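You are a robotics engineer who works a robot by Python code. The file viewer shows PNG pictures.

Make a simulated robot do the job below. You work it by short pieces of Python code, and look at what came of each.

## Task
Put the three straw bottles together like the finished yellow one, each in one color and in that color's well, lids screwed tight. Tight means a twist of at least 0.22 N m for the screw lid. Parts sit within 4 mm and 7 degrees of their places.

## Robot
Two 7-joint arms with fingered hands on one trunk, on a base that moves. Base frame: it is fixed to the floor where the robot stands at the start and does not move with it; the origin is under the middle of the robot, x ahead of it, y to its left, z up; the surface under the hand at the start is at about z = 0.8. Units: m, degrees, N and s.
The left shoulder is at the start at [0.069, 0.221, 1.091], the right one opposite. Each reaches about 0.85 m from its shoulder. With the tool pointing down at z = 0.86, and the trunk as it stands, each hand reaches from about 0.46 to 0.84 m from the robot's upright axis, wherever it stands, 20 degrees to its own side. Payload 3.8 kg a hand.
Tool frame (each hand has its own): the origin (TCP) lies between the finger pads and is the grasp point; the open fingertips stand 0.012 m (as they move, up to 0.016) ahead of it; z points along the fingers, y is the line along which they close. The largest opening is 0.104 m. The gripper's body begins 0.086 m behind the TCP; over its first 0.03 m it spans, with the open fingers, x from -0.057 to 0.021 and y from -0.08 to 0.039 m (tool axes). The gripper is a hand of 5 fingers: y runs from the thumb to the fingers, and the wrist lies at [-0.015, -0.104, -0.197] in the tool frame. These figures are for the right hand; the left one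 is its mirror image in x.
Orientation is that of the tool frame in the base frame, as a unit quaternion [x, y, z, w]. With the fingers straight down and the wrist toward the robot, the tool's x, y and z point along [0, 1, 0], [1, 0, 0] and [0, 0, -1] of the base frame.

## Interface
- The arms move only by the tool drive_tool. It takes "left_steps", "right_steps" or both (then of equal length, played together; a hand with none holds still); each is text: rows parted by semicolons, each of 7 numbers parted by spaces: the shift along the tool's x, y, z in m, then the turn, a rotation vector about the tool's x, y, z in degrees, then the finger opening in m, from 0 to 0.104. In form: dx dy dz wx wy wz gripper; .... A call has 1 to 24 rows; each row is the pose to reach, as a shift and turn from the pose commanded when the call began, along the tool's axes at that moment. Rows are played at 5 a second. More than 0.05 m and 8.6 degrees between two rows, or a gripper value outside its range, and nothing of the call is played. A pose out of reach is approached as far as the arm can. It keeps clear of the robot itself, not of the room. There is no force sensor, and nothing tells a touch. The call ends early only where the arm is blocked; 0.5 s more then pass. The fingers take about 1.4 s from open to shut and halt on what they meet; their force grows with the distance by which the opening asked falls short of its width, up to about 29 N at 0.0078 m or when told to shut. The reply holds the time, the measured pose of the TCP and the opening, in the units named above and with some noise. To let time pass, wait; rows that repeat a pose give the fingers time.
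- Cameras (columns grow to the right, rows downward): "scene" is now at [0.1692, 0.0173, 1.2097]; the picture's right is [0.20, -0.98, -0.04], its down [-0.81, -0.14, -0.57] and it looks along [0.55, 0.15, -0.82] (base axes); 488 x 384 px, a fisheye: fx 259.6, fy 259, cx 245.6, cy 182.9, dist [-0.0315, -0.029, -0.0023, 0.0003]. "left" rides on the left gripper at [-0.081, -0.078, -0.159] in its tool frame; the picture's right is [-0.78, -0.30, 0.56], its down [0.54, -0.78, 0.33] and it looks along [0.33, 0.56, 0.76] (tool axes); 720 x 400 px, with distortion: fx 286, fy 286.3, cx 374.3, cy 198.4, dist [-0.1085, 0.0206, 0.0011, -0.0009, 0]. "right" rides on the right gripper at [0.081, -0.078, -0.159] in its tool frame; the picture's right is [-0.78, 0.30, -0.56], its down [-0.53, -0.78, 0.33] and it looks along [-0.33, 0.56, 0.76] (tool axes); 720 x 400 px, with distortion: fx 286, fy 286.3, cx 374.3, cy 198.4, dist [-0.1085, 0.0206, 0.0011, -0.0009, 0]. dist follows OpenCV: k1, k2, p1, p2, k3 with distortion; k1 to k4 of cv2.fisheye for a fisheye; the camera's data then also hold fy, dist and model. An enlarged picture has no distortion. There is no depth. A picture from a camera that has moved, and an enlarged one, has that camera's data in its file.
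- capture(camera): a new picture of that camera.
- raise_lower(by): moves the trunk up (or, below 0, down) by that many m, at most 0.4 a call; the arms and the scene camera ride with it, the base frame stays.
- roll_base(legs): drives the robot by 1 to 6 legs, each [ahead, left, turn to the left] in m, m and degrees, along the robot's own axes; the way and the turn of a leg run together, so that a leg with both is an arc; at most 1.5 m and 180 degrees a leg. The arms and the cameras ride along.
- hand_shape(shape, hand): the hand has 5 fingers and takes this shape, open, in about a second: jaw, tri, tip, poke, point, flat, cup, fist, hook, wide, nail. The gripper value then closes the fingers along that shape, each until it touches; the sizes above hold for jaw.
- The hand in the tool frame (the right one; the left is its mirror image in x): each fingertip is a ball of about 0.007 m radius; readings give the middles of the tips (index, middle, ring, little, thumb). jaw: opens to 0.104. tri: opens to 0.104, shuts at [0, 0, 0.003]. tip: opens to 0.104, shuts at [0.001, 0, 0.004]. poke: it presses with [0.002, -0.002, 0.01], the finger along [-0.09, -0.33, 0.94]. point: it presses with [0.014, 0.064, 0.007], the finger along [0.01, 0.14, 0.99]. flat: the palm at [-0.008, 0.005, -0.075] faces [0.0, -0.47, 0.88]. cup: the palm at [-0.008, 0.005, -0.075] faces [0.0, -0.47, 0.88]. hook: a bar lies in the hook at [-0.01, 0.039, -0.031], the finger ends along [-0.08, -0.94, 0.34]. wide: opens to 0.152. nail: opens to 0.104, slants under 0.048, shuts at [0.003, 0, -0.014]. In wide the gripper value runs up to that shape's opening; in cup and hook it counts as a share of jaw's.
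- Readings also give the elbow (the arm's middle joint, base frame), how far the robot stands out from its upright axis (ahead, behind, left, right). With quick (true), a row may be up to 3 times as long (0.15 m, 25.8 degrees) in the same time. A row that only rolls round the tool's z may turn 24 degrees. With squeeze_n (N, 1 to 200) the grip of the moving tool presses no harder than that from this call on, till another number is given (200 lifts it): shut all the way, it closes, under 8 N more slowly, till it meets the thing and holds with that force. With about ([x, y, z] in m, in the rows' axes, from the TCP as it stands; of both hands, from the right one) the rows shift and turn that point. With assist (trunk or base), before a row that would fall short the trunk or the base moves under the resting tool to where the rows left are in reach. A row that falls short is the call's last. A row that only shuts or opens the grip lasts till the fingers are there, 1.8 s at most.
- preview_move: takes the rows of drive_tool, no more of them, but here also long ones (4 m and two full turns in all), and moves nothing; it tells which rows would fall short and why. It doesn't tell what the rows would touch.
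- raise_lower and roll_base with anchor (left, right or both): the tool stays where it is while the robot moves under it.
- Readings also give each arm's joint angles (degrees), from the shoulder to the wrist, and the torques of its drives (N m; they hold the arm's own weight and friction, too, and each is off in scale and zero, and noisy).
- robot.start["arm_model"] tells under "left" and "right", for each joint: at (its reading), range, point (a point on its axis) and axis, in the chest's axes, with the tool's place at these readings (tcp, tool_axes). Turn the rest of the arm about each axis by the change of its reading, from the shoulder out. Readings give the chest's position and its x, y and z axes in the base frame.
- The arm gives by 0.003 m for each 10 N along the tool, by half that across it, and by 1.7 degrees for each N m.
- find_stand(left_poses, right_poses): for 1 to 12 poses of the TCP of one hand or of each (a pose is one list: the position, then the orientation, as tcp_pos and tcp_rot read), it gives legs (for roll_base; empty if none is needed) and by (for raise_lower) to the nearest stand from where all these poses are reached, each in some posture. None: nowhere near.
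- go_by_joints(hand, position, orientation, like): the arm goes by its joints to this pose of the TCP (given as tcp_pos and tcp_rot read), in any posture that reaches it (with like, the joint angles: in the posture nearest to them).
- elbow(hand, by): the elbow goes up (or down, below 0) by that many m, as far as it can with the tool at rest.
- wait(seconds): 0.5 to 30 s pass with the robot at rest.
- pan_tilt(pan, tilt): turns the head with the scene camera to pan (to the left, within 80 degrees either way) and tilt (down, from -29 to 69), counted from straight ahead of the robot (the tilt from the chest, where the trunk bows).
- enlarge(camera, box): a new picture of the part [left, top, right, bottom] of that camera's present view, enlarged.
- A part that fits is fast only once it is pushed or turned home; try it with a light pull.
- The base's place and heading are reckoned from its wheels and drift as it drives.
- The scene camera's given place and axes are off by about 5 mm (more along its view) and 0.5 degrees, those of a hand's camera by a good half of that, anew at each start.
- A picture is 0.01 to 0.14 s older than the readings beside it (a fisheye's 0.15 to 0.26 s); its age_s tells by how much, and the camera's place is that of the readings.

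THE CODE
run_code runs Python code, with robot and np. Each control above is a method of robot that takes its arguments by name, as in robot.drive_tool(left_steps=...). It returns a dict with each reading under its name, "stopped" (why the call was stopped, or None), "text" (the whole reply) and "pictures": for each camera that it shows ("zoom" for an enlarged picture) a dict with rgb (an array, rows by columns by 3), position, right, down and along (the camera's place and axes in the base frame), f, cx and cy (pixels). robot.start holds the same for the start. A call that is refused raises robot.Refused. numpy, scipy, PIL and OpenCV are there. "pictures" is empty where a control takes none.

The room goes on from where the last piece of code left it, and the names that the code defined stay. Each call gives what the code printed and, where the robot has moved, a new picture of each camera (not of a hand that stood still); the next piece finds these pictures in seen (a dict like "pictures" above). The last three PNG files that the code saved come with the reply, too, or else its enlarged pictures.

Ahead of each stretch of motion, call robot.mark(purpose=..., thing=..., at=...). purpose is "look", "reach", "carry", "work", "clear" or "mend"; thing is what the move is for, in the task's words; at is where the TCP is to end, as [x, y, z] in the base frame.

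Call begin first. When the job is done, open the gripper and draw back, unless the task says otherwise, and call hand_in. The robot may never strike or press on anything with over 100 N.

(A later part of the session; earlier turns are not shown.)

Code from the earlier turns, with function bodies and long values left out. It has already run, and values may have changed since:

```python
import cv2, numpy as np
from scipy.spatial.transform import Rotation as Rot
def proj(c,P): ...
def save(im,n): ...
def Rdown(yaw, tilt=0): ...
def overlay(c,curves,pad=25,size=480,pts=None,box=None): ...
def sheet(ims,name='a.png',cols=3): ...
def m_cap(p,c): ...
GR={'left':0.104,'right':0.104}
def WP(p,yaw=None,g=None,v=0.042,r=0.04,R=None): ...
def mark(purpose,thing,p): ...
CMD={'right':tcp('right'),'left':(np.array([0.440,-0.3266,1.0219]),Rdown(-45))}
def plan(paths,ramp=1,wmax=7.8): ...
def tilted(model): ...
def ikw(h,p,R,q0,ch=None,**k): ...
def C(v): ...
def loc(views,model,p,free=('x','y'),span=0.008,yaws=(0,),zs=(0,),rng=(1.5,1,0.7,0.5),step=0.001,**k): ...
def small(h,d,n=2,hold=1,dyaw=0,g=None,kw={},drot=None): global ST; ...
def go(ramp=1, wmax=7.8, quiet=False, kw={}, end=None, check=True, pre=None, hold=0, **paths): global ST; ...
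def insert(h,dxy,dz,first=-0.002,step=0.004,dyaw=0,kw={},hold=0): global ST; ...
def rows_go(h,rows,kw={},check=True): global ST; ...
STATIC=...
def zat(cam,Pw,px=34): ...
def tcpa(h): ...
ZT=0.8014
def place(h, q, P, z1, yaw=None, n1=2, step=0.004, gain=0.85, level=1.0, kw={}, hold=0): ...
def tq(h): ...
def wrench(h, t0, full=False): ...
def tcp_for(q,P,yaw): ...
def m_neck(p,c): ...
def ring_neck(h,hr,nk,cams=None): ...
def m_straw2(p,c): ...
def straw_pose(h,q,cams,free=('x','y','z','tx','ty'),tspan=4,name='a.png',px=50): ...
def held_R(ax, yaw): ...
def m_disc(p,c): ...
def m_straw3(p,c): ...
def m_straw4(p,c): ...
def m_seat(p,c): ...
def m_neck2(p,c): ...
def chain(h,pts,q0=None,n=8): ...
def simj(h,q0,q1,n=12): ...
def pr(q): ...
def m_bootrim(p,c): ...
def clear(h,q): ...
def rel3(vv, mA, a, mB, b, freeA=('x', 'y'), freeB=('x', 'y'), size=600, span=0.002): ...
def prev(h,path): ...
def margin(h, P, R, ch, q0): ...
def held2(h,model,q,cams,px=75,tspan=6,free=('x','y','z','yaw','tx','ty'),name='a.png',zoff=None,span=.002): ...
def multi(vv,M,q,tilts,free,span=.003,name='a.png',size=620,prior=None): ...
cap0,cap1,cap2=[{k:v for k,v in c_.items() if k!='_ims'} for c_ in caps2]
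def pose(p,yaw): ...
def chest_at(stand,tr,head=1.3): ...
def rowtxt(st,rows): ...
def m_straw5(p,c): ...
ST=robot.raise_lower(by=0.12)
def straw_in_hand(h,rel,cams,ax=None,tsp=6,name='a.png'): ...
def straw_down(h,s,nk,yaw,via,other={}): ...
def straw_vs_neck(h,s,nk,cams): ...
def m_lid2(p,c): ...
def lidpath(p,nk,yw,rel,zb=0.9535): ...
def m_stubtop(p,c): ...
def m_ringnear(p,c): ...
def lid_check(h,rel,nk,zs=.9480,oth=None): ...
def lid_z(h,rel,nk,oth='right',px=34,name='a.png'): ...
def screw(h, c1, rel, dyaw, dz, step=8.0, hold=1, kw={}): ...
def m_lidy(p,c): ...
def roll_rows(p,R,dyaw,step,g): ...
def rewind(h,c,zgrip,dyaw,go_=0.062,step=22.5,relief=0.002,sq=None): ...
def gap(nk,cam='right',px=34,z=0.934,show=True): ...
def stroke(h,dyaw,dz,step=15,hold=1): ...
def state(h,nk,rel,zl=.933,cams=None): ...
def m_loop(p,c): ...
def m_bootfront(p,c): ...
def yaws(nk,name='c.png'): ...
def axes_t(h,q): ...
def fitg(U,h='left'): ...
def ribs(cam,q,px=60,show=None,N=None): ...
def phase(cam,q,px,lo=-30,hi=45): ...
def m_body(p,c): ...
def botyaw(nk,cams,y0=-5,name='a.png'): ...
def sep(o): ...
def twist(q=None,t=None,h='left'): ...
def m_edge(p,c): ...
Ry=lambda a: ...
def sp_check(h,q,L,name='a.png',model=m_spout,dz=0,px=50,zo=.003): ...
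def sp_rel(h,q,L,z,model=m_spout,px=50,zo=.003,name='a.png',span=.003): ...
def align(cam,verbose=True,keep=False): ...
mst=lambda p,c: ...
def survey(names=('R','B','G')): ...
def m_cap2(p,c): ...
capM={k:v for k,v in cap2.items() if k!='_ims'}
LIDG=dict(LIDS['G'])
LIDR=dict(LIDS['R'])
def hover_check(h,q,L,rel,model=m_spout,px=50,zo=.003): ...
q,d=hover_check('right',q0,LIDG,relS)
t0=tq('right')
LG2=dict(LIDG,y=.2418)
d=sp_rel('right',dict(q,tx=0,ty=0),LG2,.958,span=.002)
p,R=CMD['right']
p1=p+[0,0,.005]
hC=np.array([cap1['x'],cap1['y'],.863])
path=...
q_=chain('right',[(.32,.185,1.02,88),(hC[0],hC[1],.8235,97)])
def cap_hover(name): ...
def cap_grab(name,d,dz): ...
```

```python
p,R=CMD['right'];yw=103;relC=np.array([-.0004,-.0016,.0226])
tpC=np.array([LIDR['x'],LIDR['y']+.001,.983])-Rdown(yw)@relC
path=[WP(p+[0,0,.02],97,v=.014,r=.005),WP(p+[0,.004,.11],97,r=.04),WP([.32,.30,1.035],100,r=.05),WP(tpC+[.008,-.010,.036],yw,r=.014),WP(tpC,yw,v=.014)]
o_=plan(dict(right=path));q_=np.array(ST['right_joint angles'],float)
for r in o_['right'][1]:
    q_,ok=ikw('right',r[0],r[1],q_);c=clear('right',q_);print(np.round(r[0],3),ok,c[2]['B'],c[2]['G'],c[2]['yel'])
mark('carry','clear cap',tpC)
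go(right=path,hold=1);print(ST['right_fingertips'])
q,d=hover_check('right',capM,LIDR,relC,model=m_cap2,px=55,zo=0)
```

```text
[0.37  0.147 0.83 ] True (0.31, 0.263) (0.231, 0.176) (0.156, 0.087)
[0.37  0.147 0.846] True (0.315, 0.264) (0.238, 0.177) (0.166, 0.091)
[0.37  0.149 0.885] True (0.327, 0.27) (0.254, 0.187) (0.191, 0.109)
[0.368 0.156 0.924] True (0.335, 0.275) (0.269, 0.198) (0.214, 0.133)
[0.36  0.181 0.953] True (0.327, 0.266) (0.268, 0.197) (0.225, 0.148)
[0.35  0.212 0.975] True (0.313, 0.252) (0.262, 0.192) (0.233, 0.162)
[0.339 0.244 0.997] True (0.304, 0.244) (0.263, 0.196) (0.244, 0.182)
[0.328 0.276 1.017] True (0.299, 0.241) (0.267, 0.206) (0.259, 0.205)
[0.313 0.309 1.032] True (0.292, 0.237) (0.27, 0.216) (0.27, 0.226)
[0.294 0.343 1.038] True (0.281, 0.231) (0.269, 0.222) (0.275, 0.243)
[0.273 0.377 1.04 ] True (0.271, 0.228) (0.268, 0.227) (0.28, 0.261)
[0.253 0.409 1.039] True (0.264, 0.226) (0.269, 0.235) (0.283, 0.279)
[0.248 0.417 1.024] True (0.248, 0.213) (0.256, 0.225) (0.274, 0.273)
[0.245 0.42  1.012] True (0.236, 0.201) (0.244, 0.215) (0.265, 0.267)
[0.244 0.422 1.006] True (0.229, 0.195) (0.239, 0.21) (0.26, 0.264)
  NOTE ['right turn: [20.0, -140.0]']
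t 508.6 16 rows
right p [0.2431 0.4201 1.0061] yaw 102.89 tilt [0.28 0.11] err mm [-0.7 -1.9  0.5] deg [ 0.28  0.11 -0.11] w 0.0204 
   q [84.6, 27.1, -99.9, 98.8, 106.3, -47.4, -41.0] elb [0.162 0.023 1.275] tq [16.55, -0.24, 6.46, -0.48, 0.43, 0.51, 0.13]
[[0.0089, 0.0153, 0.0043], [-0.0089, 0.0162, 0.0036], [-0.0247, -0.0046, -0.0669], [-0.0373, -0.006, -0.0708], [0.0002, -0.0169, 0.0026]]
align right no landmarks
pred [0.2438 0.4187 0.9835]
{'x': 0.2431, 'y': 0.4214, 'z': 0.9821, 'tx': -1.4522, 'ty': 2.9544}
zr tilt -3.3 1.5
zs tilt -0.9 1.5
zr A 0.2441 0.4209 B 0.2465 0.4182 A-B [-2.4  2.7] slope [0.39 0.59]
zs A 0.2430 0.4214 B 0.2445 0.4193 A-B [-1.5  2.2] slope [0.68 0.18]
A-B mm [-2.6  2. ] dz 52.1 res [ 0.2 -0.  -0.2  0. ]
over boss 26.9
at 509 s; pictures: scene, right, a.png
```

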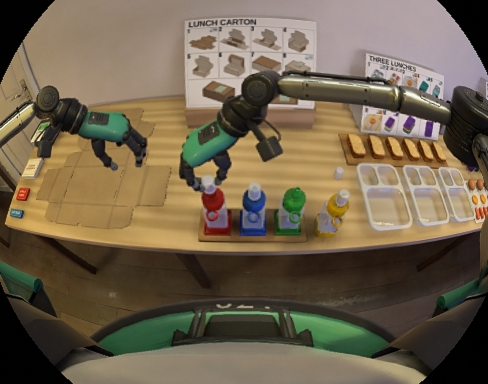

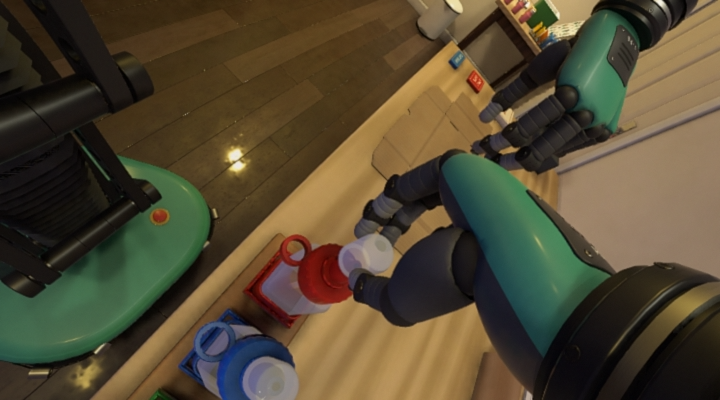

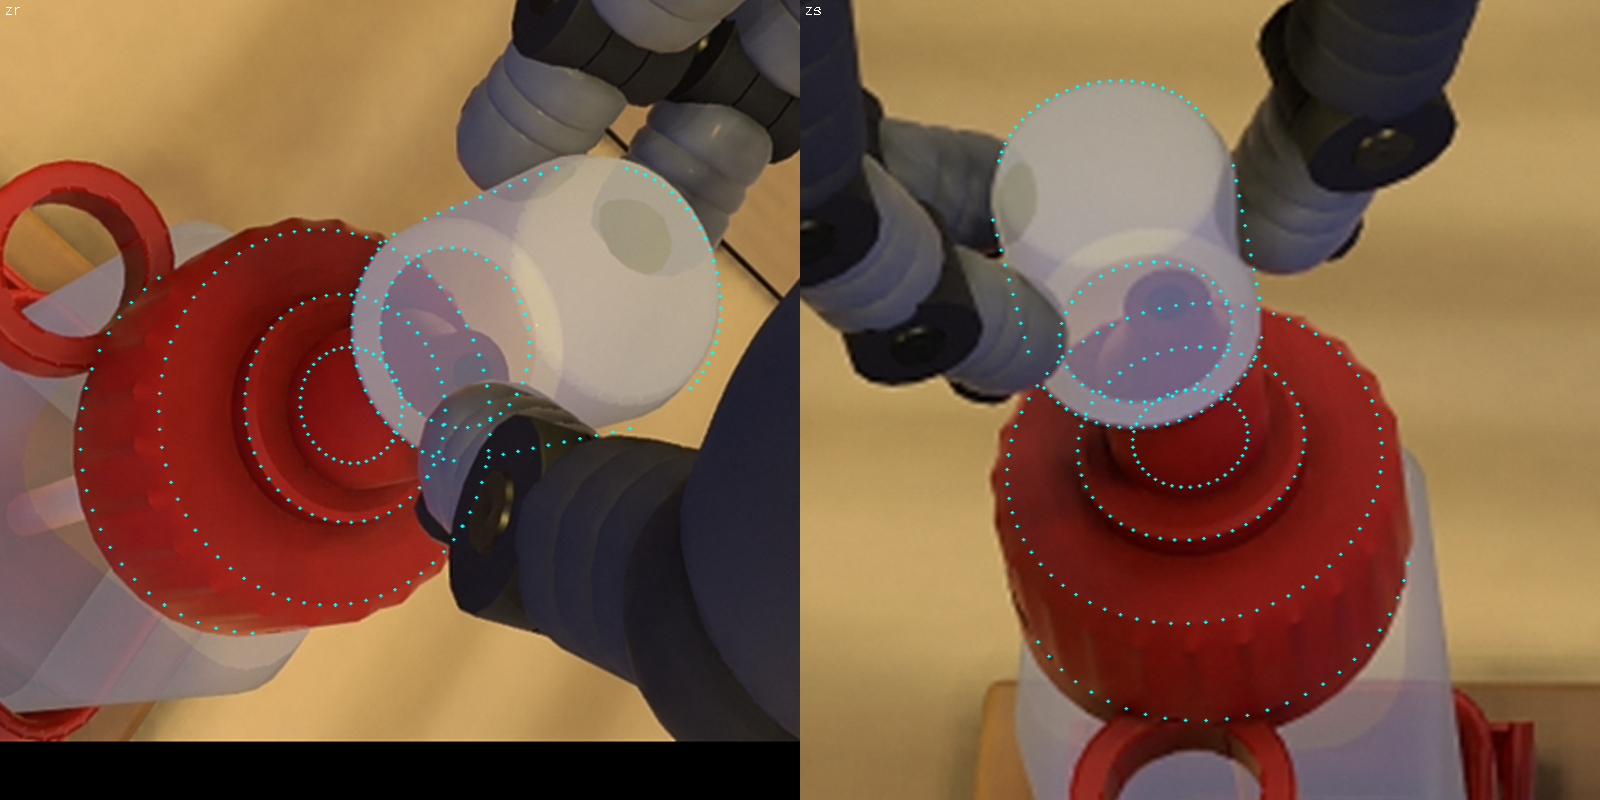

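```python
def cap_lower(d,tilt,dz):
    p,R=CMD['right'];Q=Rot.from_rotvec(-np.radians([*tilt,0])).as_matrix();R1=Q@R;p1=p+np.array([*d,0])+R@relC-R1@relC
    n=int(np.ceil((abs(dz)-.004)/.0045))
    rows=[(p1+[0,0,-.001],R1,0),(p1+[0,0,-.004],R1,0)]+[(p1+[0,0,-.004+(dz+.004)*k/n],R1,0) for k in range(1,n+1)]
    rows_go('right',rows)
t0=tq('right')
mark('carry','clear cap',CMD['right'][0]+[.002,-.002,-.0265])
cap_lower((.0019,-.0019),(-1.6,1.5),-.021)
wrench('right',t0);print(ST['right_fingertips'])
align('right',False);align('scene',False)
d=sp_rel('right',dict(q,tx=0,ty=0),LIDR,.9625,model=m_cap2,px=55,zo=0);print('over boss %.1f'%((d[2]-.0252)*1e3))
```

```text
NOTE ['right turn: [20.0, -140.0]']
t 510.1 read [0.2452 0.4169 0.9859]
right p [0.2448 0.4187 0.9855] yaw 102.94 tilt [ 1.72 -1.4 ] err mm [-0.3 -0.7  0.9] deg [ 0.13  0.11 -0.06] w 0.0204 
   q [83.0, 28.0, -101.6, 98.9, 105.2, -43.6, -43.4] elb [0.155 0.017 1.268] tq [16.9, 1.06, 6.07, 0.57, 0.39, 0.46, 0.12]
F [-0.4 -0.7  0.3] M [ 0.05 -0.07 -0.02]
[[0.0089, 0.0153, 0.0043], [-0.0089, 0.0162, 0.0036], [-0.0247, -0.0046, -0.0669], [-0.0373, -0.006, -0.0708], [0.0002, -0.0169, 0.0026]]
align right no landmarks
zr A 0.2462 0.4199 B 0.2455 0.4194 A-B [0.7 0.5] slope [0.43 0.63]
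zs A 0.2464 0.4194 B 0.2441 0.4196 A-B [ 2.3 -0.1] slope [0.65 0.17]
A-B mm [ 0.6 -0.5] dz 32.9 res [ 0.6  0.1 -0.6 -0.1]
over boss 7.7
at 510 s; pictures: scene, right, a.png
```

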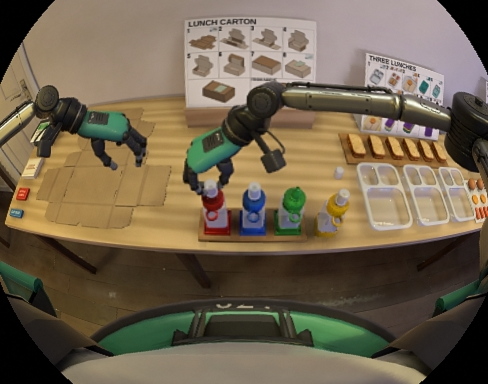

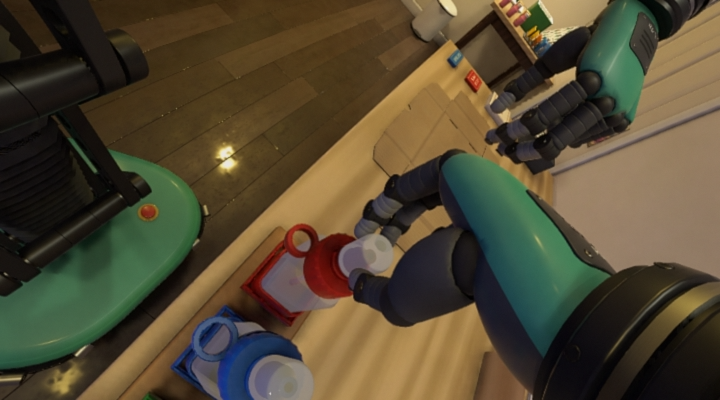

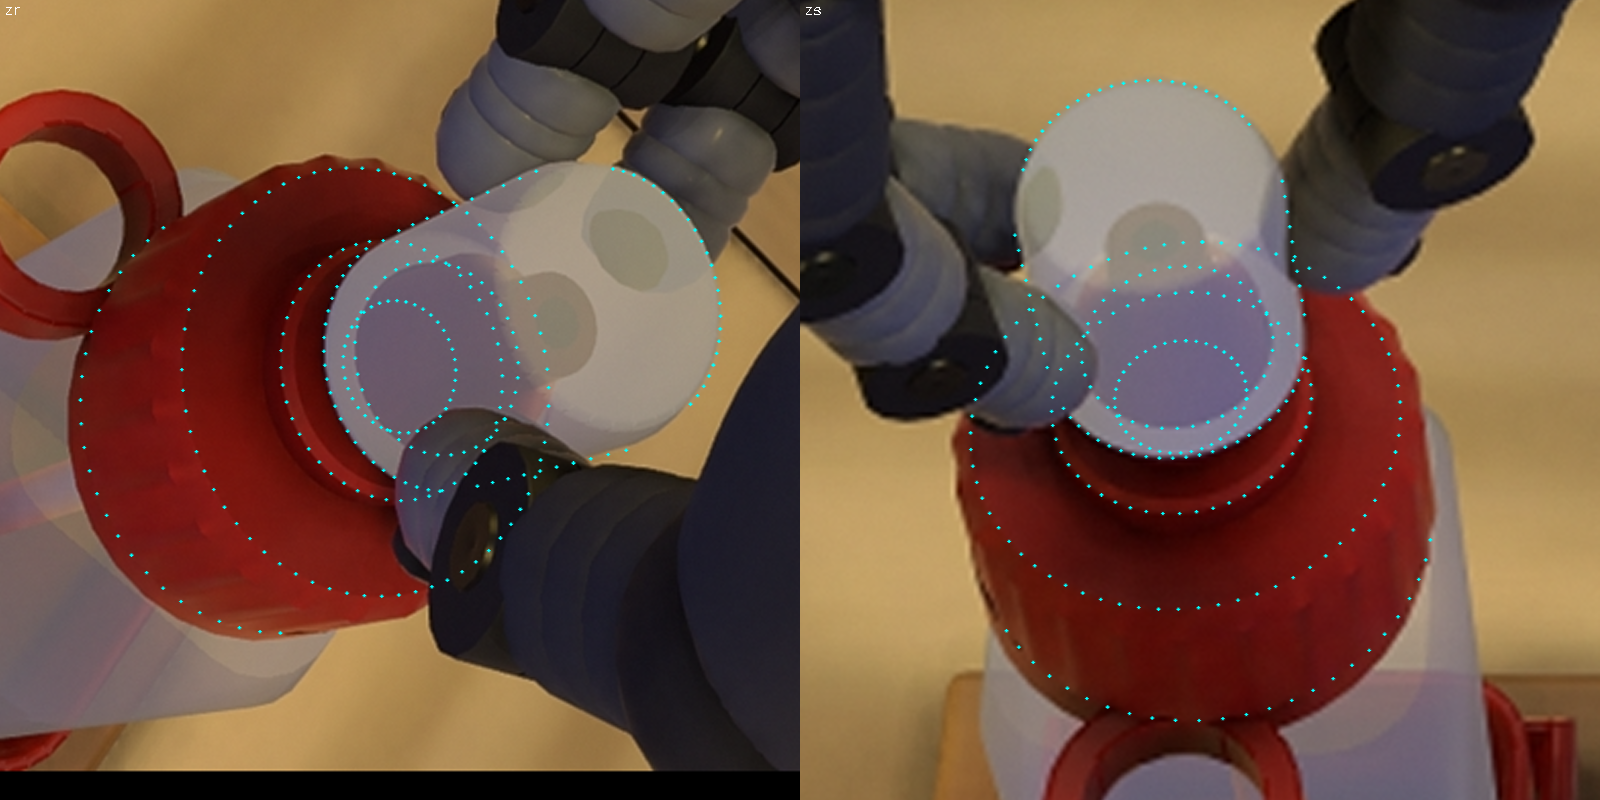

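```python
mark('work','clear cap',CMD['right'][0]+[0,0,-.0145])
insert('right',(-.0004,.0002),-0.0145,first=-0.003,step=0.003,hold=1)
wrench('right',t0);print(ST['right_fingertips'])
align('right',False);align('scene',False)
d=sp_rel('right',dict(q,tx=0,ty=0),LIDR,.9568,model=m_cap2,px=55,zo=0);print('over boss %.1f'%((d[2]-.0252)*1e3))
```

```text
NOTE ['right turn: [20.0, -140.0]']
t 511.6 read [0.2456 0.4185 0.9767]
right p [0.2474 0.4181 0.9769] yaw 102.80 tilt [ 2.01 -1.59] err mm [ 2.6 -1.5  6.8] deg [ 0.42 -0.09 -0.2 ] w 0.0208 
   q [81.7, 27.6, -101.7, 97.9, 104.4, -42.8, -44.0] elb [0.158 0.018 1.259] tq [12.36, 0.75, 1.58, -0.23, -0.11, -0.33, 0.04]
F [ -1.1   0.2 -11. ] M [ 0.05 -0.06 -0.  ]
[[0.0087, 0.0146, 0.0034], [-0.0089, 0.0162, 0.0036], [-0.0247, -0.0046, -0.0669], [-0.0373, -0.006, -0.0708], [-0.0009, -0.0175, 0.0022]]
align right no landmarks
zr A 0.2481 0.4185 B 0.2474 0.4182 A-B [0.8 0.2] slope [0.44 0.65]
zs A 0.2447 0.4201 B 0.2439 0.4198 A-B [0.8 0.2] slope [0.64 0.17]
A-B mm [0.8 0.2] dz 25.6 res [ 0.  0. -0. -0.]
over boss 0.4
at 512 s; pictures: scene, right, a.png
```

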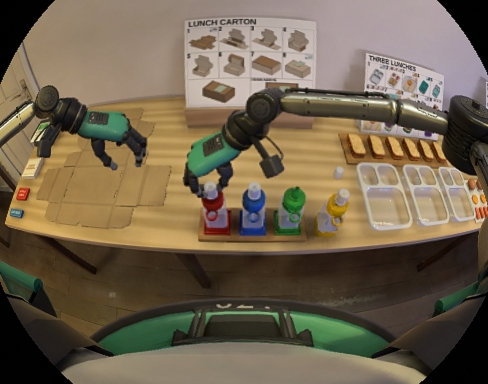

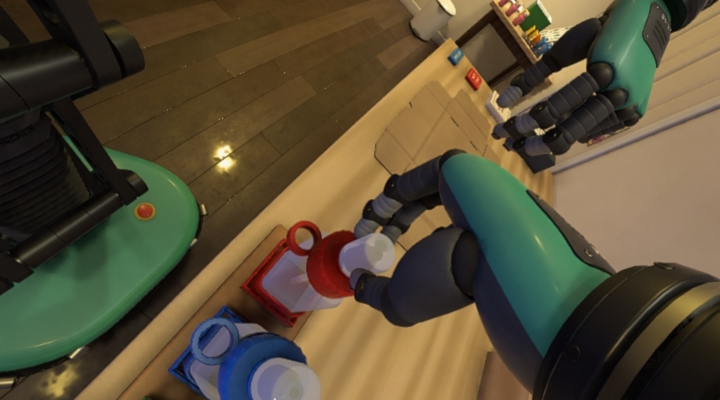

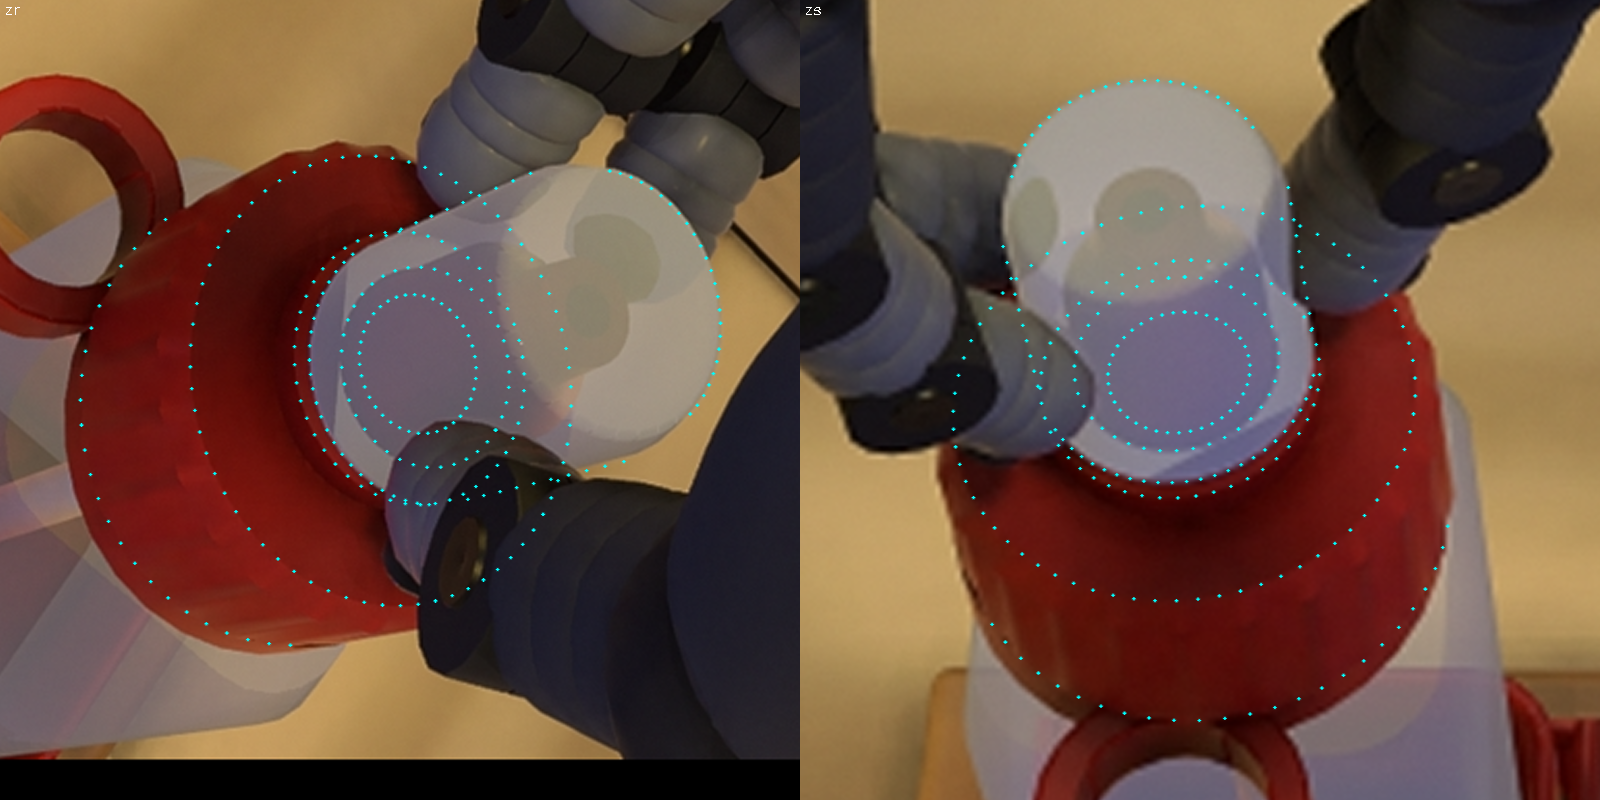

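```python
def pull(L,dz):
    vs0=zat('scene',[L['x'],L['y'],.90],30)
    small('right',(0,0,dz),n=3,hold=1)
    wrench('right',t0)
    align('right',False);align('scene',False)
    d=sp_rel('right',dict(q,tx=0,ty=0),L,.9568,model=m_cap2,px=55,zo=0,span=.004);print('over boss %.1f'%((d[2]-.0252)*1e3))
    vs1=zat('scene',[L['x'],L['y'],.90],30)
    sheet([overlay(C(v),m_lid2(L,C(v))+m_bootfront(dict(x=.2445,y=L['y'],z=.8128,yaw=0),C(v)),size=800,pad=90) for v in(vs0,vs1)],'b.png')
pull(LIDR,.0112)
```

```text
NOTE ['right turn: [20.0, -140.0]']
t 512.6 read [0.2439 0.4182 0.9828]
right p [0.2447 0.4175 0.9816] yaw 102.93 tilt [ 1.78 -1.45] err mm [-0.1 -2.1  0.3] deg [ 0.18  0.05 -0.07] w 0.0204 
   q [82.3, 27.9, -101.3, 98.7, 104.4, -43.6, -43.3] elb [0.158 0.019 1.262] tq [17.37, -0.33, 6.88, -0.4, 0.57, 0.4, 0.1]
F [-0.6 -1.1  2.1] M [ 0.01 -0.02  0.04]
align right no landmarks
zr A 0.2464 0.4195 B 0.2450 0.4172 A-B [1.4 2.4] slope [0.43 0.63]
zs A 0.2453 0.4200 B 0.2462 0.4202 A-B [-0.9 -0.2] slope [0.64 0.17]
A-B mm [-0.7  0.4] dz 27.4 res [-1.4 -0.9  1.4  0.9]
over boss 2.2
at 513 s; pictures: scene, right, a.png, b.png
```

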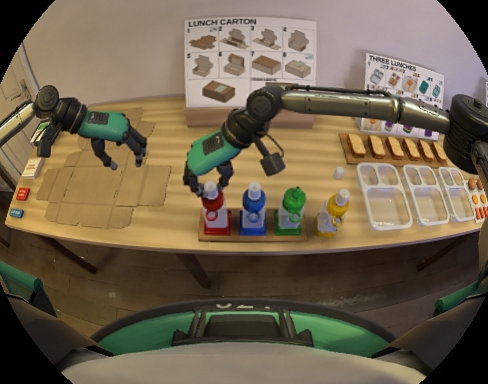

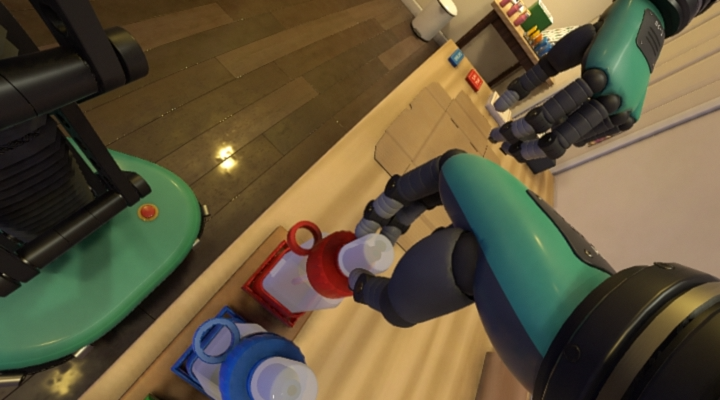

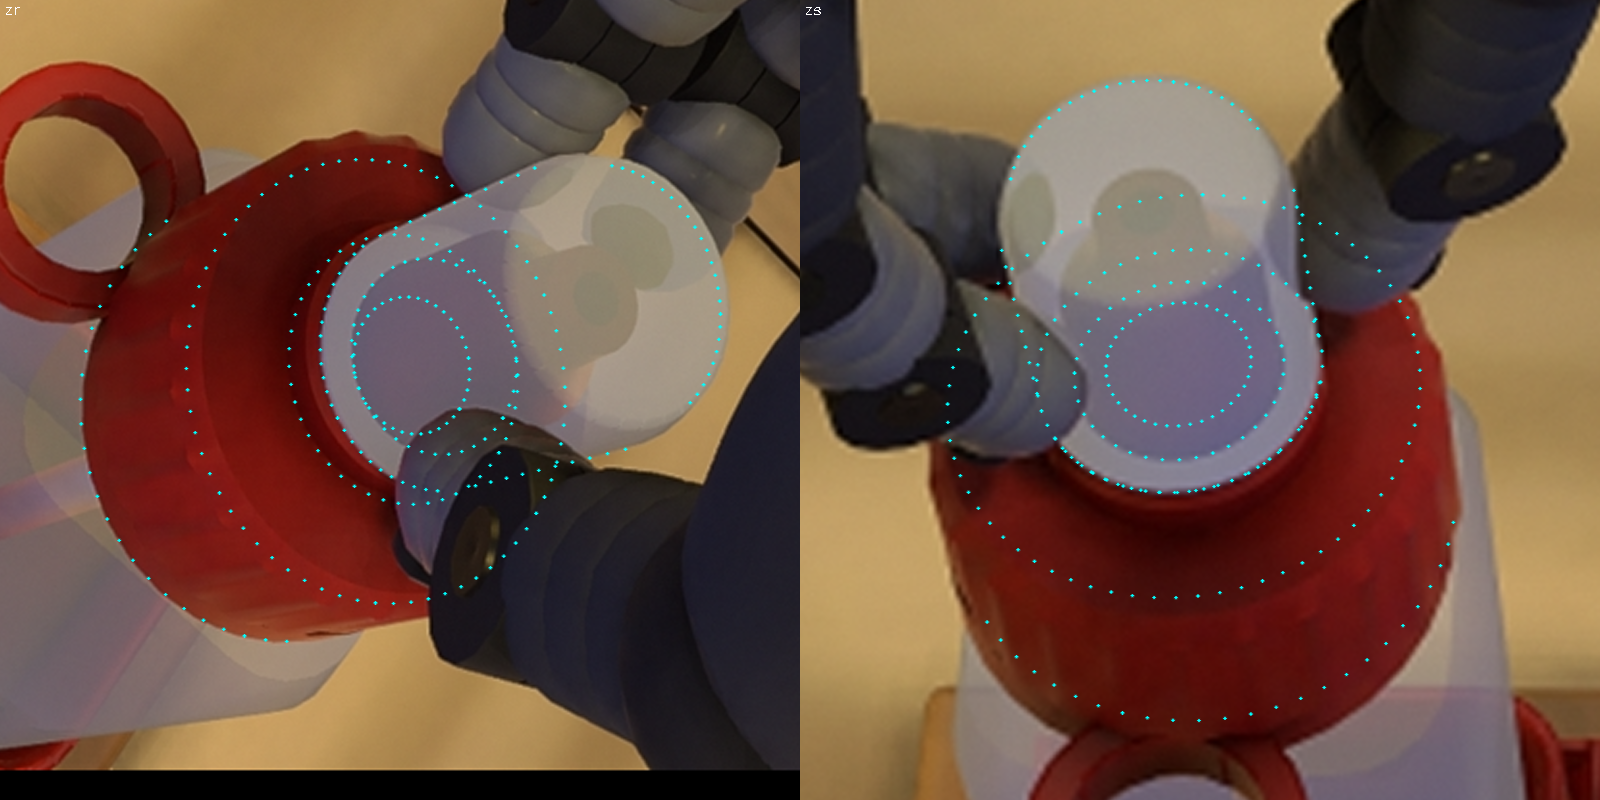

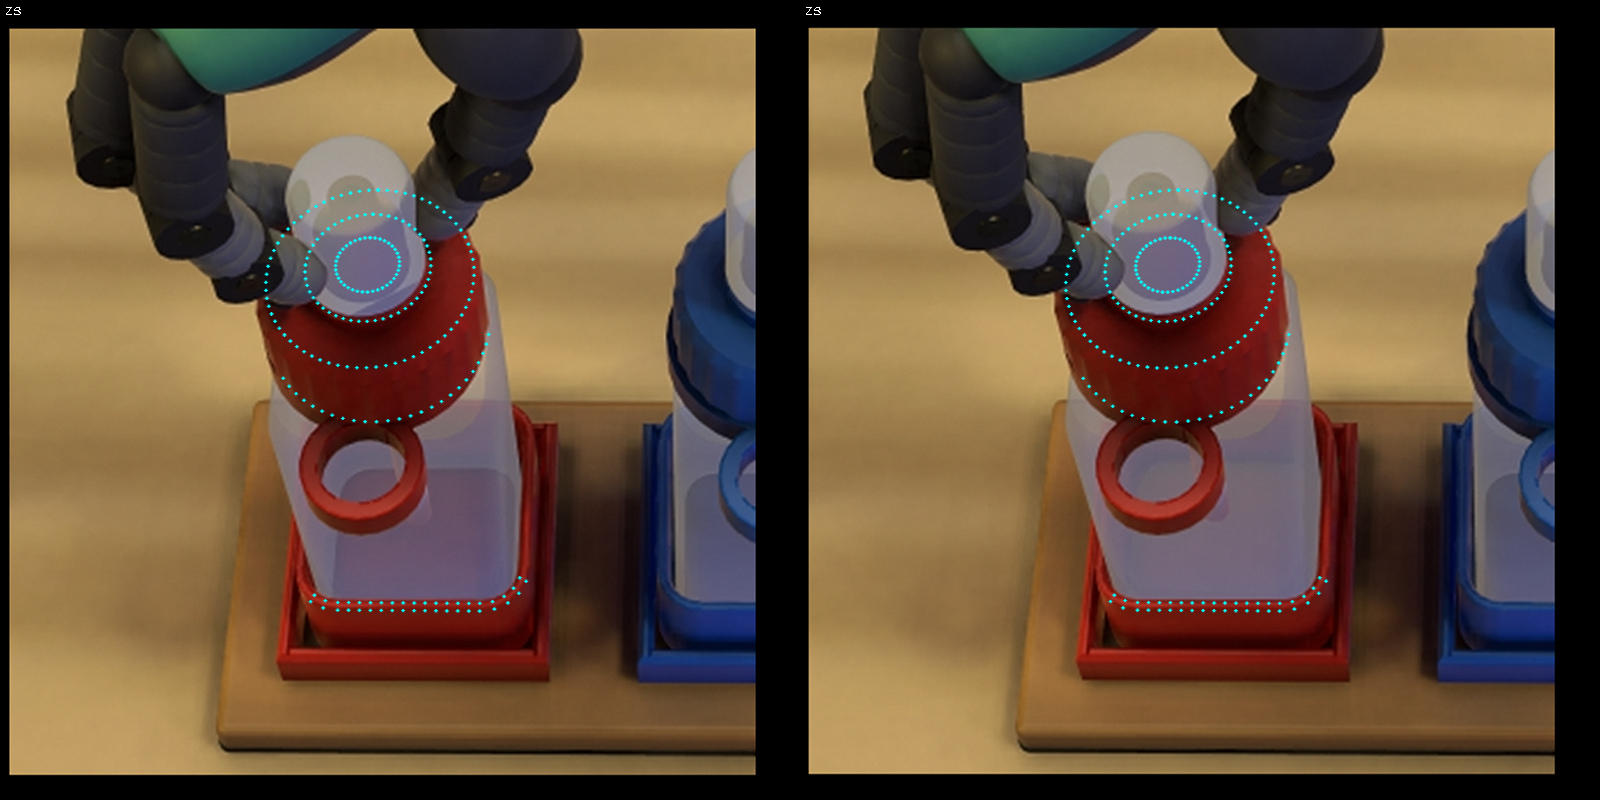

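```python
v=zat('scene',[.40,.03,.82],36)
def m_grid(p,c):
    xs=np.linspace(.30,.50,50)
    return [np.c_[xs,np.full(50,y),np.full(50,.84)] for y in (.03,.01,-.01)]
save(overlay(C(v),m_grid(0,0)+m_cap(cap0,C(v)),size=900,pad=60),'a.png')
for yw in (55,65,75):
    q_=chain('right',[(.30,.33,1.04,95),(.40,.10,1.0,yw),(cap0['x'],cap0['y'],.8235,yw)]);print(yw,clear('right',q_))
```

```text
(0.3, 0.33, 1.04, 95) True [ 87.  40. -97.  98. 112. -53. -47.]
(0.4, 0.1, 1.0, 55) True [ 84.  61. -99.  87. 111. -44. -41.]
(0.40853036458470626, 0.06548763459901508, 0.8235, 55) True [ 61.  46. -93.  57. 128. -37. -72.]
55 (array([ 0.084, -0.061,  1.195]), array([ 0.361, -0.029,  1.021]), {'yel': (0.189, 0.094), 'G': (0.279, 0.185), 'B': (0.364, 0.273), 'R': (0.451, 0.362)})
(0.3, 0.33, 1.04, 95) True [ 87.  40. -97.  98. 112. -53. -47.]
(0.4, 0.1, 1.0, 65) True [ 82.  58. -96.  81. 118. -51. -55.]
(0.40853036458470626, 0.06548763459901508, 0.8235, 65) True [ 61.  42. -91.  48. 131. -47. -85.]
65 (array([ 0.095, -0.044,  1.189]), array([ 0.378, -0.035,  1.021]), {'yel': (0.195, 0.112), 'G': (0.285, 0.205), 'B': (0.37, 0.293), 'R': (0.457, 0.381)})
(0.3, 0.33, 1.04, 95) True [ 87.  40. -97.  98. 112. -53. -47.]
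(0.4, 0.1, 1.0, 75) True [ 81.  55. -94.  75. 122. -58. -67.]
(0.40853036458470626, 0.06548763459901508, 0.8235, 75) True [ 61.  36. -90.  38. 133. -57. -96.]
75 (array([ 0.11 , -0.02 ,  1.183]), array([ 0.396, -0.039,  1.021]), {'yel': (0.194, 0.131), 'G': (0.283, 0.224), 'B': (0.367, 0.312), 'R': (0.453, 0.4)})
at 513 s; pictures: a.png
```

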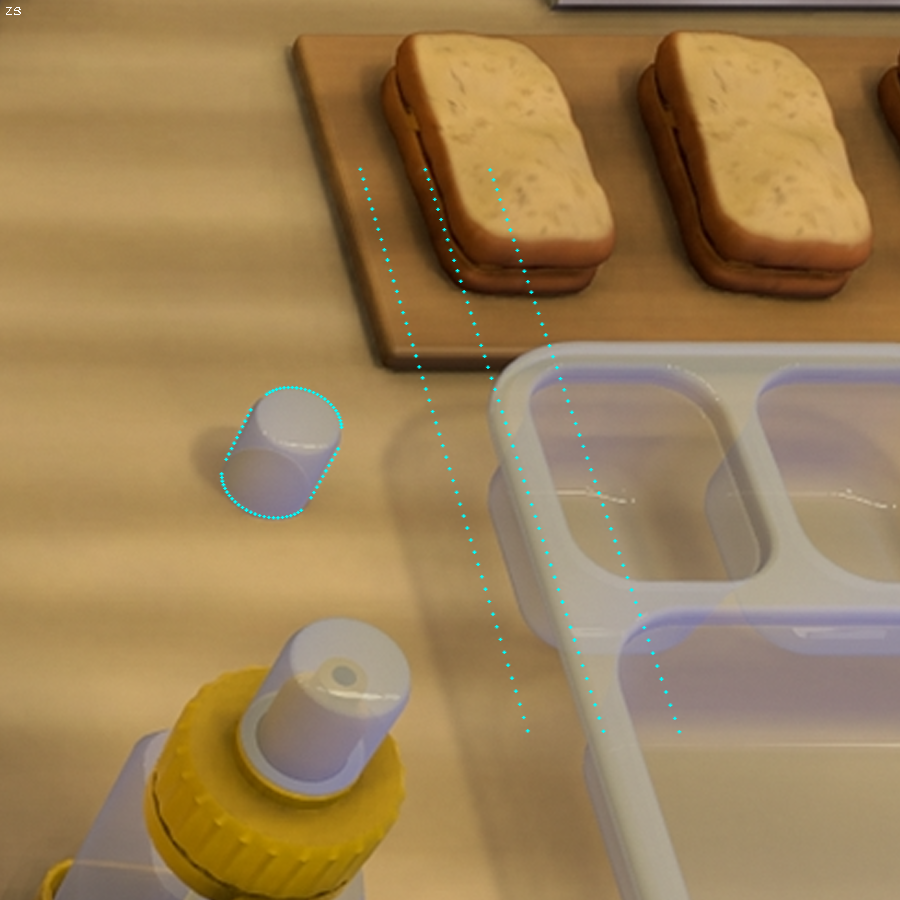

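```python
p,R=CMD['right'];p1=p+[0,0,-.0038]
hC=np.array([cap0['x'],cap0['y'],.865])
path=[WP(p1+[0,0,.048],101,v=.02,r=.015),WP([.325,.29,1.04],80,g=.038,r=.05),WP([hC[0]-.008,hC[1]+.02,.98],42,r=.05),WP(hC,33,v=.03)]
print(prev('right',path+[WP(hC-[0,0,.042],33)]))
o_=plan(dict(right=path+[WP(hC-[0,0,.042],33)]));q_=np.array(ST['right_joint angles'],float)
for r in o_['right'][1]:
    q_,ok=ikw('right',r[0],r[1],q_);c=clear('right',q_);print(np.round(r[0],3),round(r[3]),ok,c[2]['B'],c[2]['G'],c[2]['yel'])
mark('clear','clear cap',p1+[0,0,.048])
rows_go('right',[(p1,R,0),(p1,R,.044)])
mark('reach','clear cap',hC)
go(right=path,hold=1)
e=cap_hover('cap0')
```

```text
(17, 'every row is in reach')
[0.245 0.42  0.991] 103 True (0.213, 0.179) (0.222, 0.193) (0.247, 0.248)
[0.245 0.42  1.01 ] 102 True (0.233, 0.199) (0.242, 0.213) (0.264, 0.265)
[0.255 0.404 1.027] 98 True (0.252, 0.216) (0.256, 0.225) (0.276, 0.271)
[0.276 0.369 1.031] 93 True (0.263, 0.22) (0.257, 0.221) (0.273, 0.257)
[0.297 0.335 1.035] 87 True (0.278, 0.227) (0.262, 0.22) (0.272, 0.246)
[0.317 0.3   1.036] 81 True (0.294, 0.235) (0.268, 0.22) (0.27, 0.236)
[0.334 0.264 1.032] 75 True (0.308, 0.241) (0.272, 0.216) (0.264, 0.223)
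[0.348 0.227 1.022] 68 True (0.32, 0.244) (0.275, 0.21) (0.255, 0.208)
[0.362 0.19  1.011] 61 True (0.333, 0.249) (0.28, 0.206) (0.248, 0.195)
[0.375 0.154 1.   ] 55 True (0.349, 0.258) (0.289, 0.205) (0.246, 0.185)
[0.389 0.118 0.988] 48 True (0.365, 0.267) (0.3, 0.208) (0.246, 0.175)
[0.399 0.091 0.966] 42 True (0.37, 0.268) (0.299, 0.201) (0.238, 0.158)
[0.403 0.078 0.938] 39 True (0.363, 0.259) (0.289, 0.186) (0.22, 0.134)
[0.405 0.073 0.909] 36 True (0.354, 0.248) (0.276, 0.17) (0.201, 0.11)
[0.407 0.068 0.879] 34 True (0.345, 0.239) (0.264, 0.157) (0.184, 0.088)
[0.409 0.065 0.843] 33 True (0.337, 0.233) (0.253, 0.147) (0.168, 0.069)
[0.409 0.065 0.823] 33 True (0.334, 0.231) (0.249, 0.145) (0.16, 0.064)
  NOTE ['right turn: [20.0, -140.0]']
t 514.6 read [0.2453 0.4171 0.9782]
right p [0.2453 0.4185 0.9782] yaw 102.98 tilt [ 1.81 -1.36] err mm [ 0.6 -1.2  0.7] deg [ 0.21  0.14 -0.01] w 0.0437 
   q [81.7, 27.7, -101.4, 98.2, 104.3, -43.4, -43.7] elb [0.16  0.018 1.256] tq [17.28, 0.23, 6.3, 0.0, 0.48, 0.49, 0.18]
  NOTE ['right turn: [0.0, 0.0]']
t 518.3 17 rows
right p [0.409  0.0684 0.8663] yaw 33.27 tilt [0.26 0.18] err mm [0.4 2.9 1.3] deg [0.26 0.18 0.27] w 0.0364 
   q [74.3, 55.6, -108.0, 78.1, 100.4, -20.8, -18.9] elb [ 0.069 -0.097  1.243] tq [15.69, 3.43, 5.32, -1.36, 0.27, 0.63, 0.12]
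align right mm [-0.29  0.53 -0.15] deg [-0.018 -0.01   0.017] nA 9 {'cap0': 0.0}
{'x': 0.4086, 'y': 0.0654} n 67 med mm 0.11
tcpa [0.4084 0.0681 0.8661] CMD [0.4085 0.0655 0.865 ] cap-tcp [ 0.0002 -0.0027 -0.0647]
at 518 s; pictures: scene, right, a.png
```

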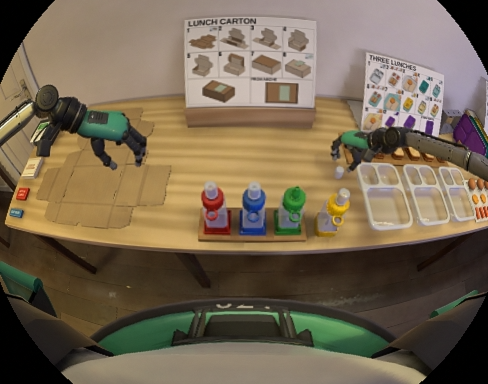

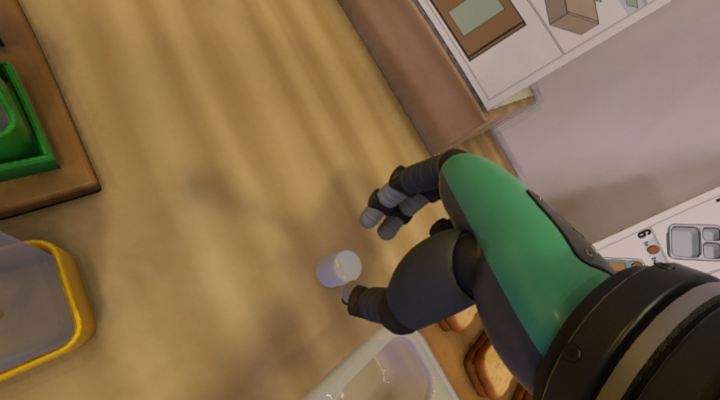

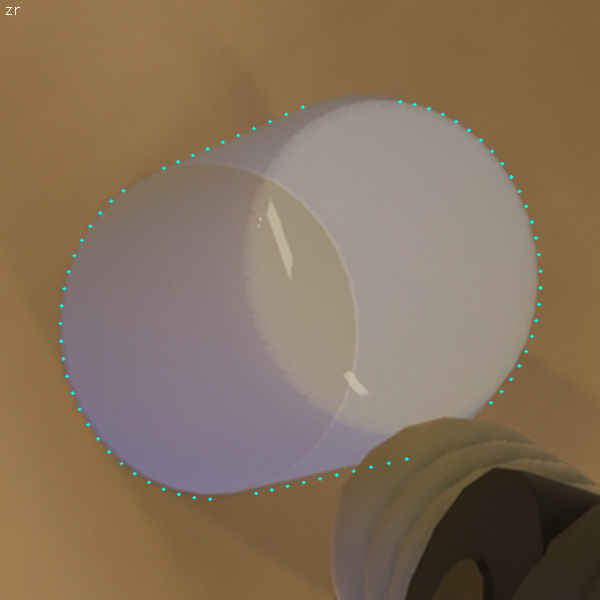

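```python
v=zat('right',[.40,.02,.84],70)
xs=np.linspace(.36,.43,30)
L=[np.c_[xs,np.full(30,y),np.full(30,z)] for y,z in((.005,.83),(.013,.84),(.021,.85))]
save(overlay(C(v),L+m_cap(cap0,C(v)),size=1000,pad=120),'a.png')
print([np.round(proj(C(v),l[15])) for l in L])
```

```text
[array([355., 242.]), array([361., 218.]), array([367., 192.])]
at 518 s; pictures: a.png
```

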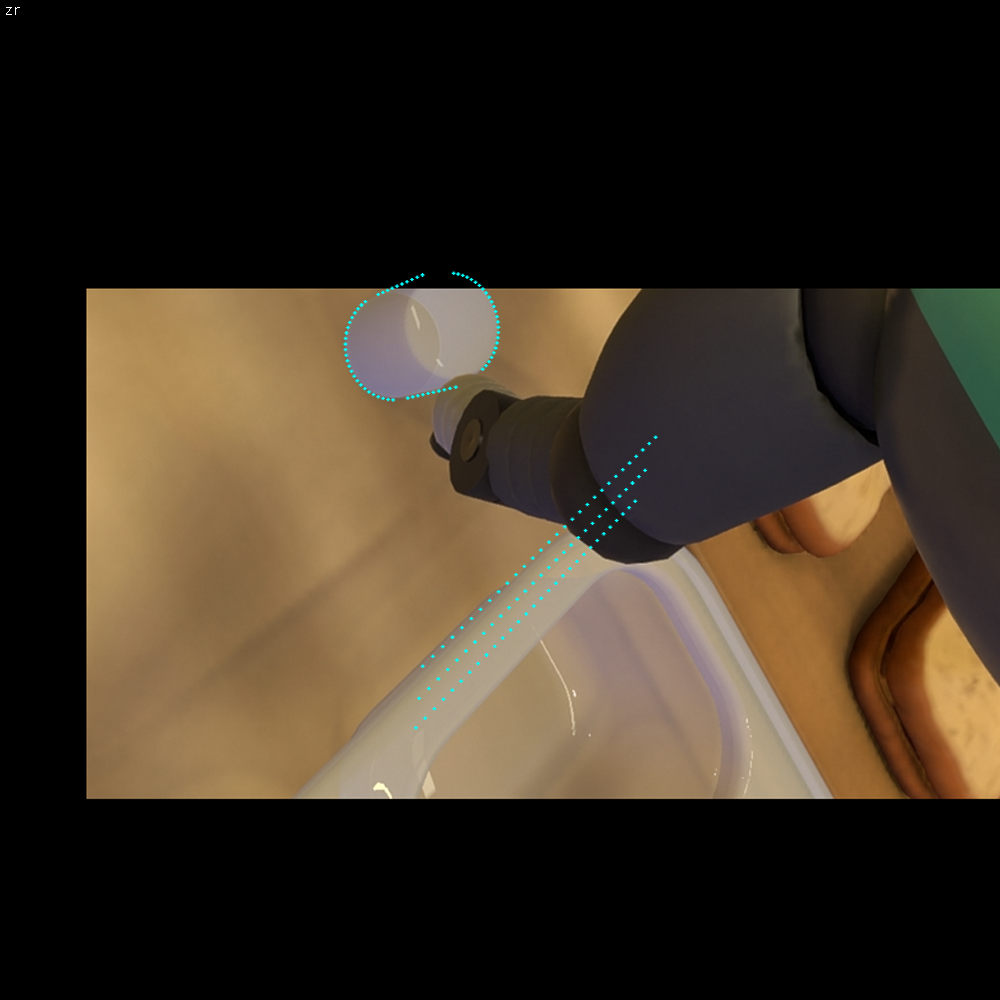

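```python
relC=cap_grab('cap0',(.0002,-.0015),-.0408)
```

```text
NOTE ['right turn: [0.0, 0.0]']
t 521.1 read [0.4102 0.0621 0.8236]
right p [0.408  0.0634 0.824 ] yaw 33.19 tilt [0.22 0.19] err mm [-0.7 -0.6 -0.2] deg [0.22 0.19 0.19] w 0.0165 
   q [66.0, 51.4, -103.0, 70.0, 106.5, -19.0, -28.7] elb [ 0.073 -0.085  1.215] tq [16.47, 3.6, 4.76, -0.89, 0.23, 0.51, 0.22]
[[0.0087, 0.017, 0.0047], [-0.0089, 0.0144, 0.0045], [-0.0248, -0.0073, -0.0587], [-0.0365, -0.0075, -0.0654], [-0.0002, -0.0161, 0.0025]]
{'x': 0.4061, 'y': 0.0656, 'z': 0.8014, 'H': 0.0306, 'r': 0.0133, 'rt': 0.0119, 'ri': 0.0098, 'tx': -0.7379, 'ty': 1.3711}
rel [ 0.0021 -0.0006  0.0222]
at 521 s; pictures: scene, right, a.png
```

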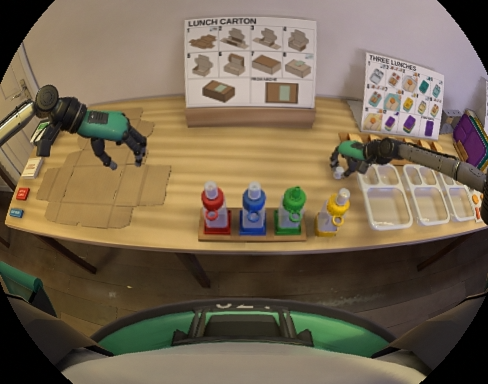

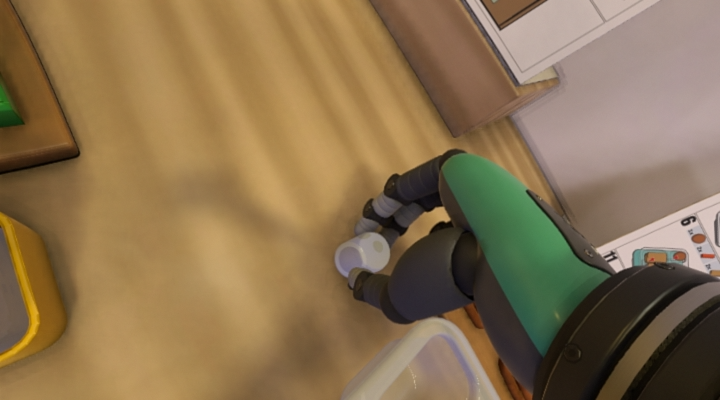

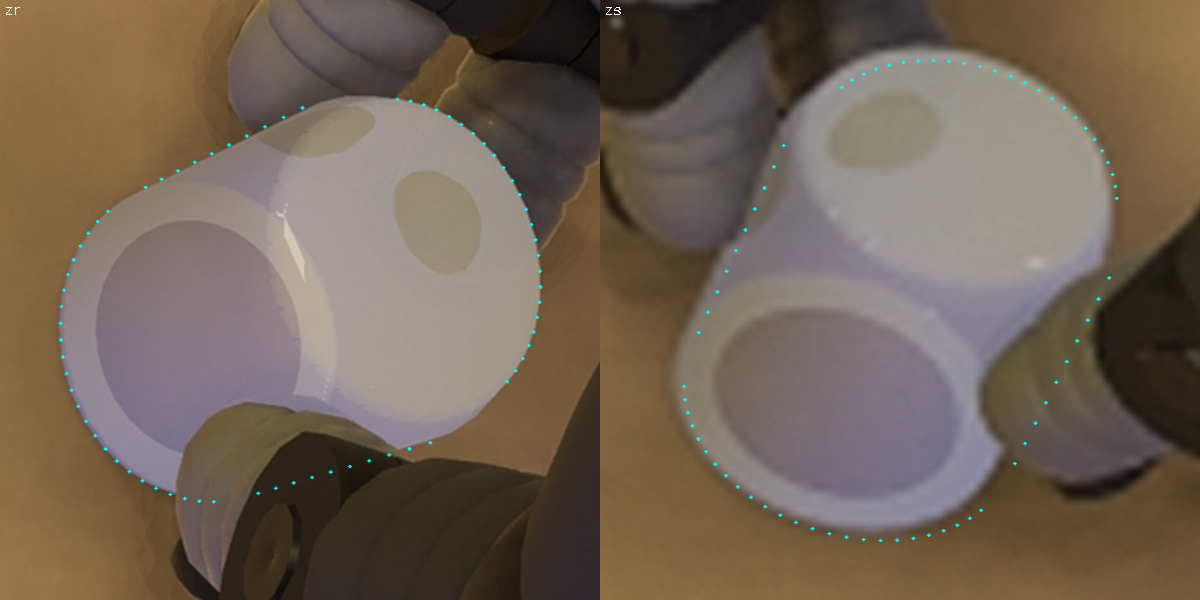

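```python
p,R=CMD['right'];yw=80;relC=np.array([.0015,-.0006,.0222])
LIDG=dict(LIDG,x=.2438,y=.2413)
tpC=np.array([LIDG['x']+.0004,LIDG['y']+.001,.983])-Rdown(yw)@relC
path=[WP(p+[0,0,.02],33,v=.014,r=.005),WP(p+[0,.004,.11],38,r=.03),WP([.335,.16,1.03],60,r=.05),WP(tpC+[.010,-.008,.036],yw,r=.014),WP(tpC,yw,v=.014)]
o_=plan(dict(right=path));q_=np.array(ST['right_joint angles'],float)
for r in o_['right'][1]:
    q_,ok=ikw('right',r[0],r[1],q_);c=clear('right',q_);print(np.round(r[0],3),ok,c[2]['G'],c[2]['yel'])
mark('carry','clear cap',tpC)
go(right=path,hold=1);print(ST['right_fingertips'])
q,d=hover_check('right',capM,LIDG,relC,model=m_cap2,px=55,zo=0)
```

```text
[0.409 0.064 0.831] True (0.252, 0.147) (0.165, 0.066)
[0.409 0.064 0.85 ] True (0.257, 0.151) (0.172, 0.073)
[0.409 0.066 0.891] True (0.273, 0.167) (0.195, 0.1)
[0.405 0.072 0.932] True (0.291, 0.187) (0.22, 0.131)
[0.387 0.095 0.962] True (0.294, 0.196) (0.231, 0.151)
[0.367 0.12  0.988] True (0.295, 0.207) (0.241, 0.173)
[0.346 0.146 1.013] True (0.299, 0.221) (0.253, 0.197)
[0.32  0.173 1.029] True (0.297, 0.232) (0.261, 0.214)
[0.29  0.202 1.036] True (0.29, 0.237) (0.261, 0.223)
[0.261 0.23  1.039] True (0.281, 0.241) (0.262, 0.232)
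[0.251 0.238 1.025] True (0.264, 0.228) (0.247, 0.221)
[0.248 0.241 1.012] True (0.251, 0.217) (0.234, 0.21)
[0.246 0.243 1.005] True (0.244, 0.212) (0.228, 0.205)
  NOTE ['right turn: [170.0, -170.0]']
t 524.1 14 rows
right p [0.2463 0.2411 1.0049] yaw 79.78 tilt [-0.   -0.03] err mm [ 0.5 -1.6 -0.3] deg [-0.   -0.03 -0.22] w 0.0159 
   q [87.2, 62.8, -104.2, 119.1, 99.0, -42.1, -32.0] elb [ 0.05 -0.12  1.29] tq [13.62, 0.82, 5.54, -0.22, 0.32, 0.56, 0.21]
[[0.007, 0.0175, 0.004], [-0.0093, 0.0133, 0.0038], [-0.0256, -0.0055, -0.0652], [-0.0376, -0.0057, -0.0696], [0.0017, -0.0162, 0.0027]]
align right mm [-1.54 -1.38  0.53] deg [ 0.064 -0.08   0.011] nA 28 {'yel2': 0.1}
pred [0.2429 0.2421 0.9817]
{'x': 0.2429, 'y': 0.2416, 'z': 0.9826, 'tx': -1.5199, 'ty': 2.4422}
zr tilt -2.0 1.6
zs tilt -0.9 2.6
zr A 0.2410 0.2422 B 0.2438 0.2408 A-B [-2.8  1.4] slope [0.57 0.38]
zs A 0.2429 0.2416 B 0.2434 0.2415 A-B [-0.5  0.1] slope [ 0.68 -0.25]
A-B mm [-2.9  0.6] dz 53.4 res [ 1. -0. -1.  0.]
over boss 28.2
at 524 s; pictures: scene, right, a.png
```

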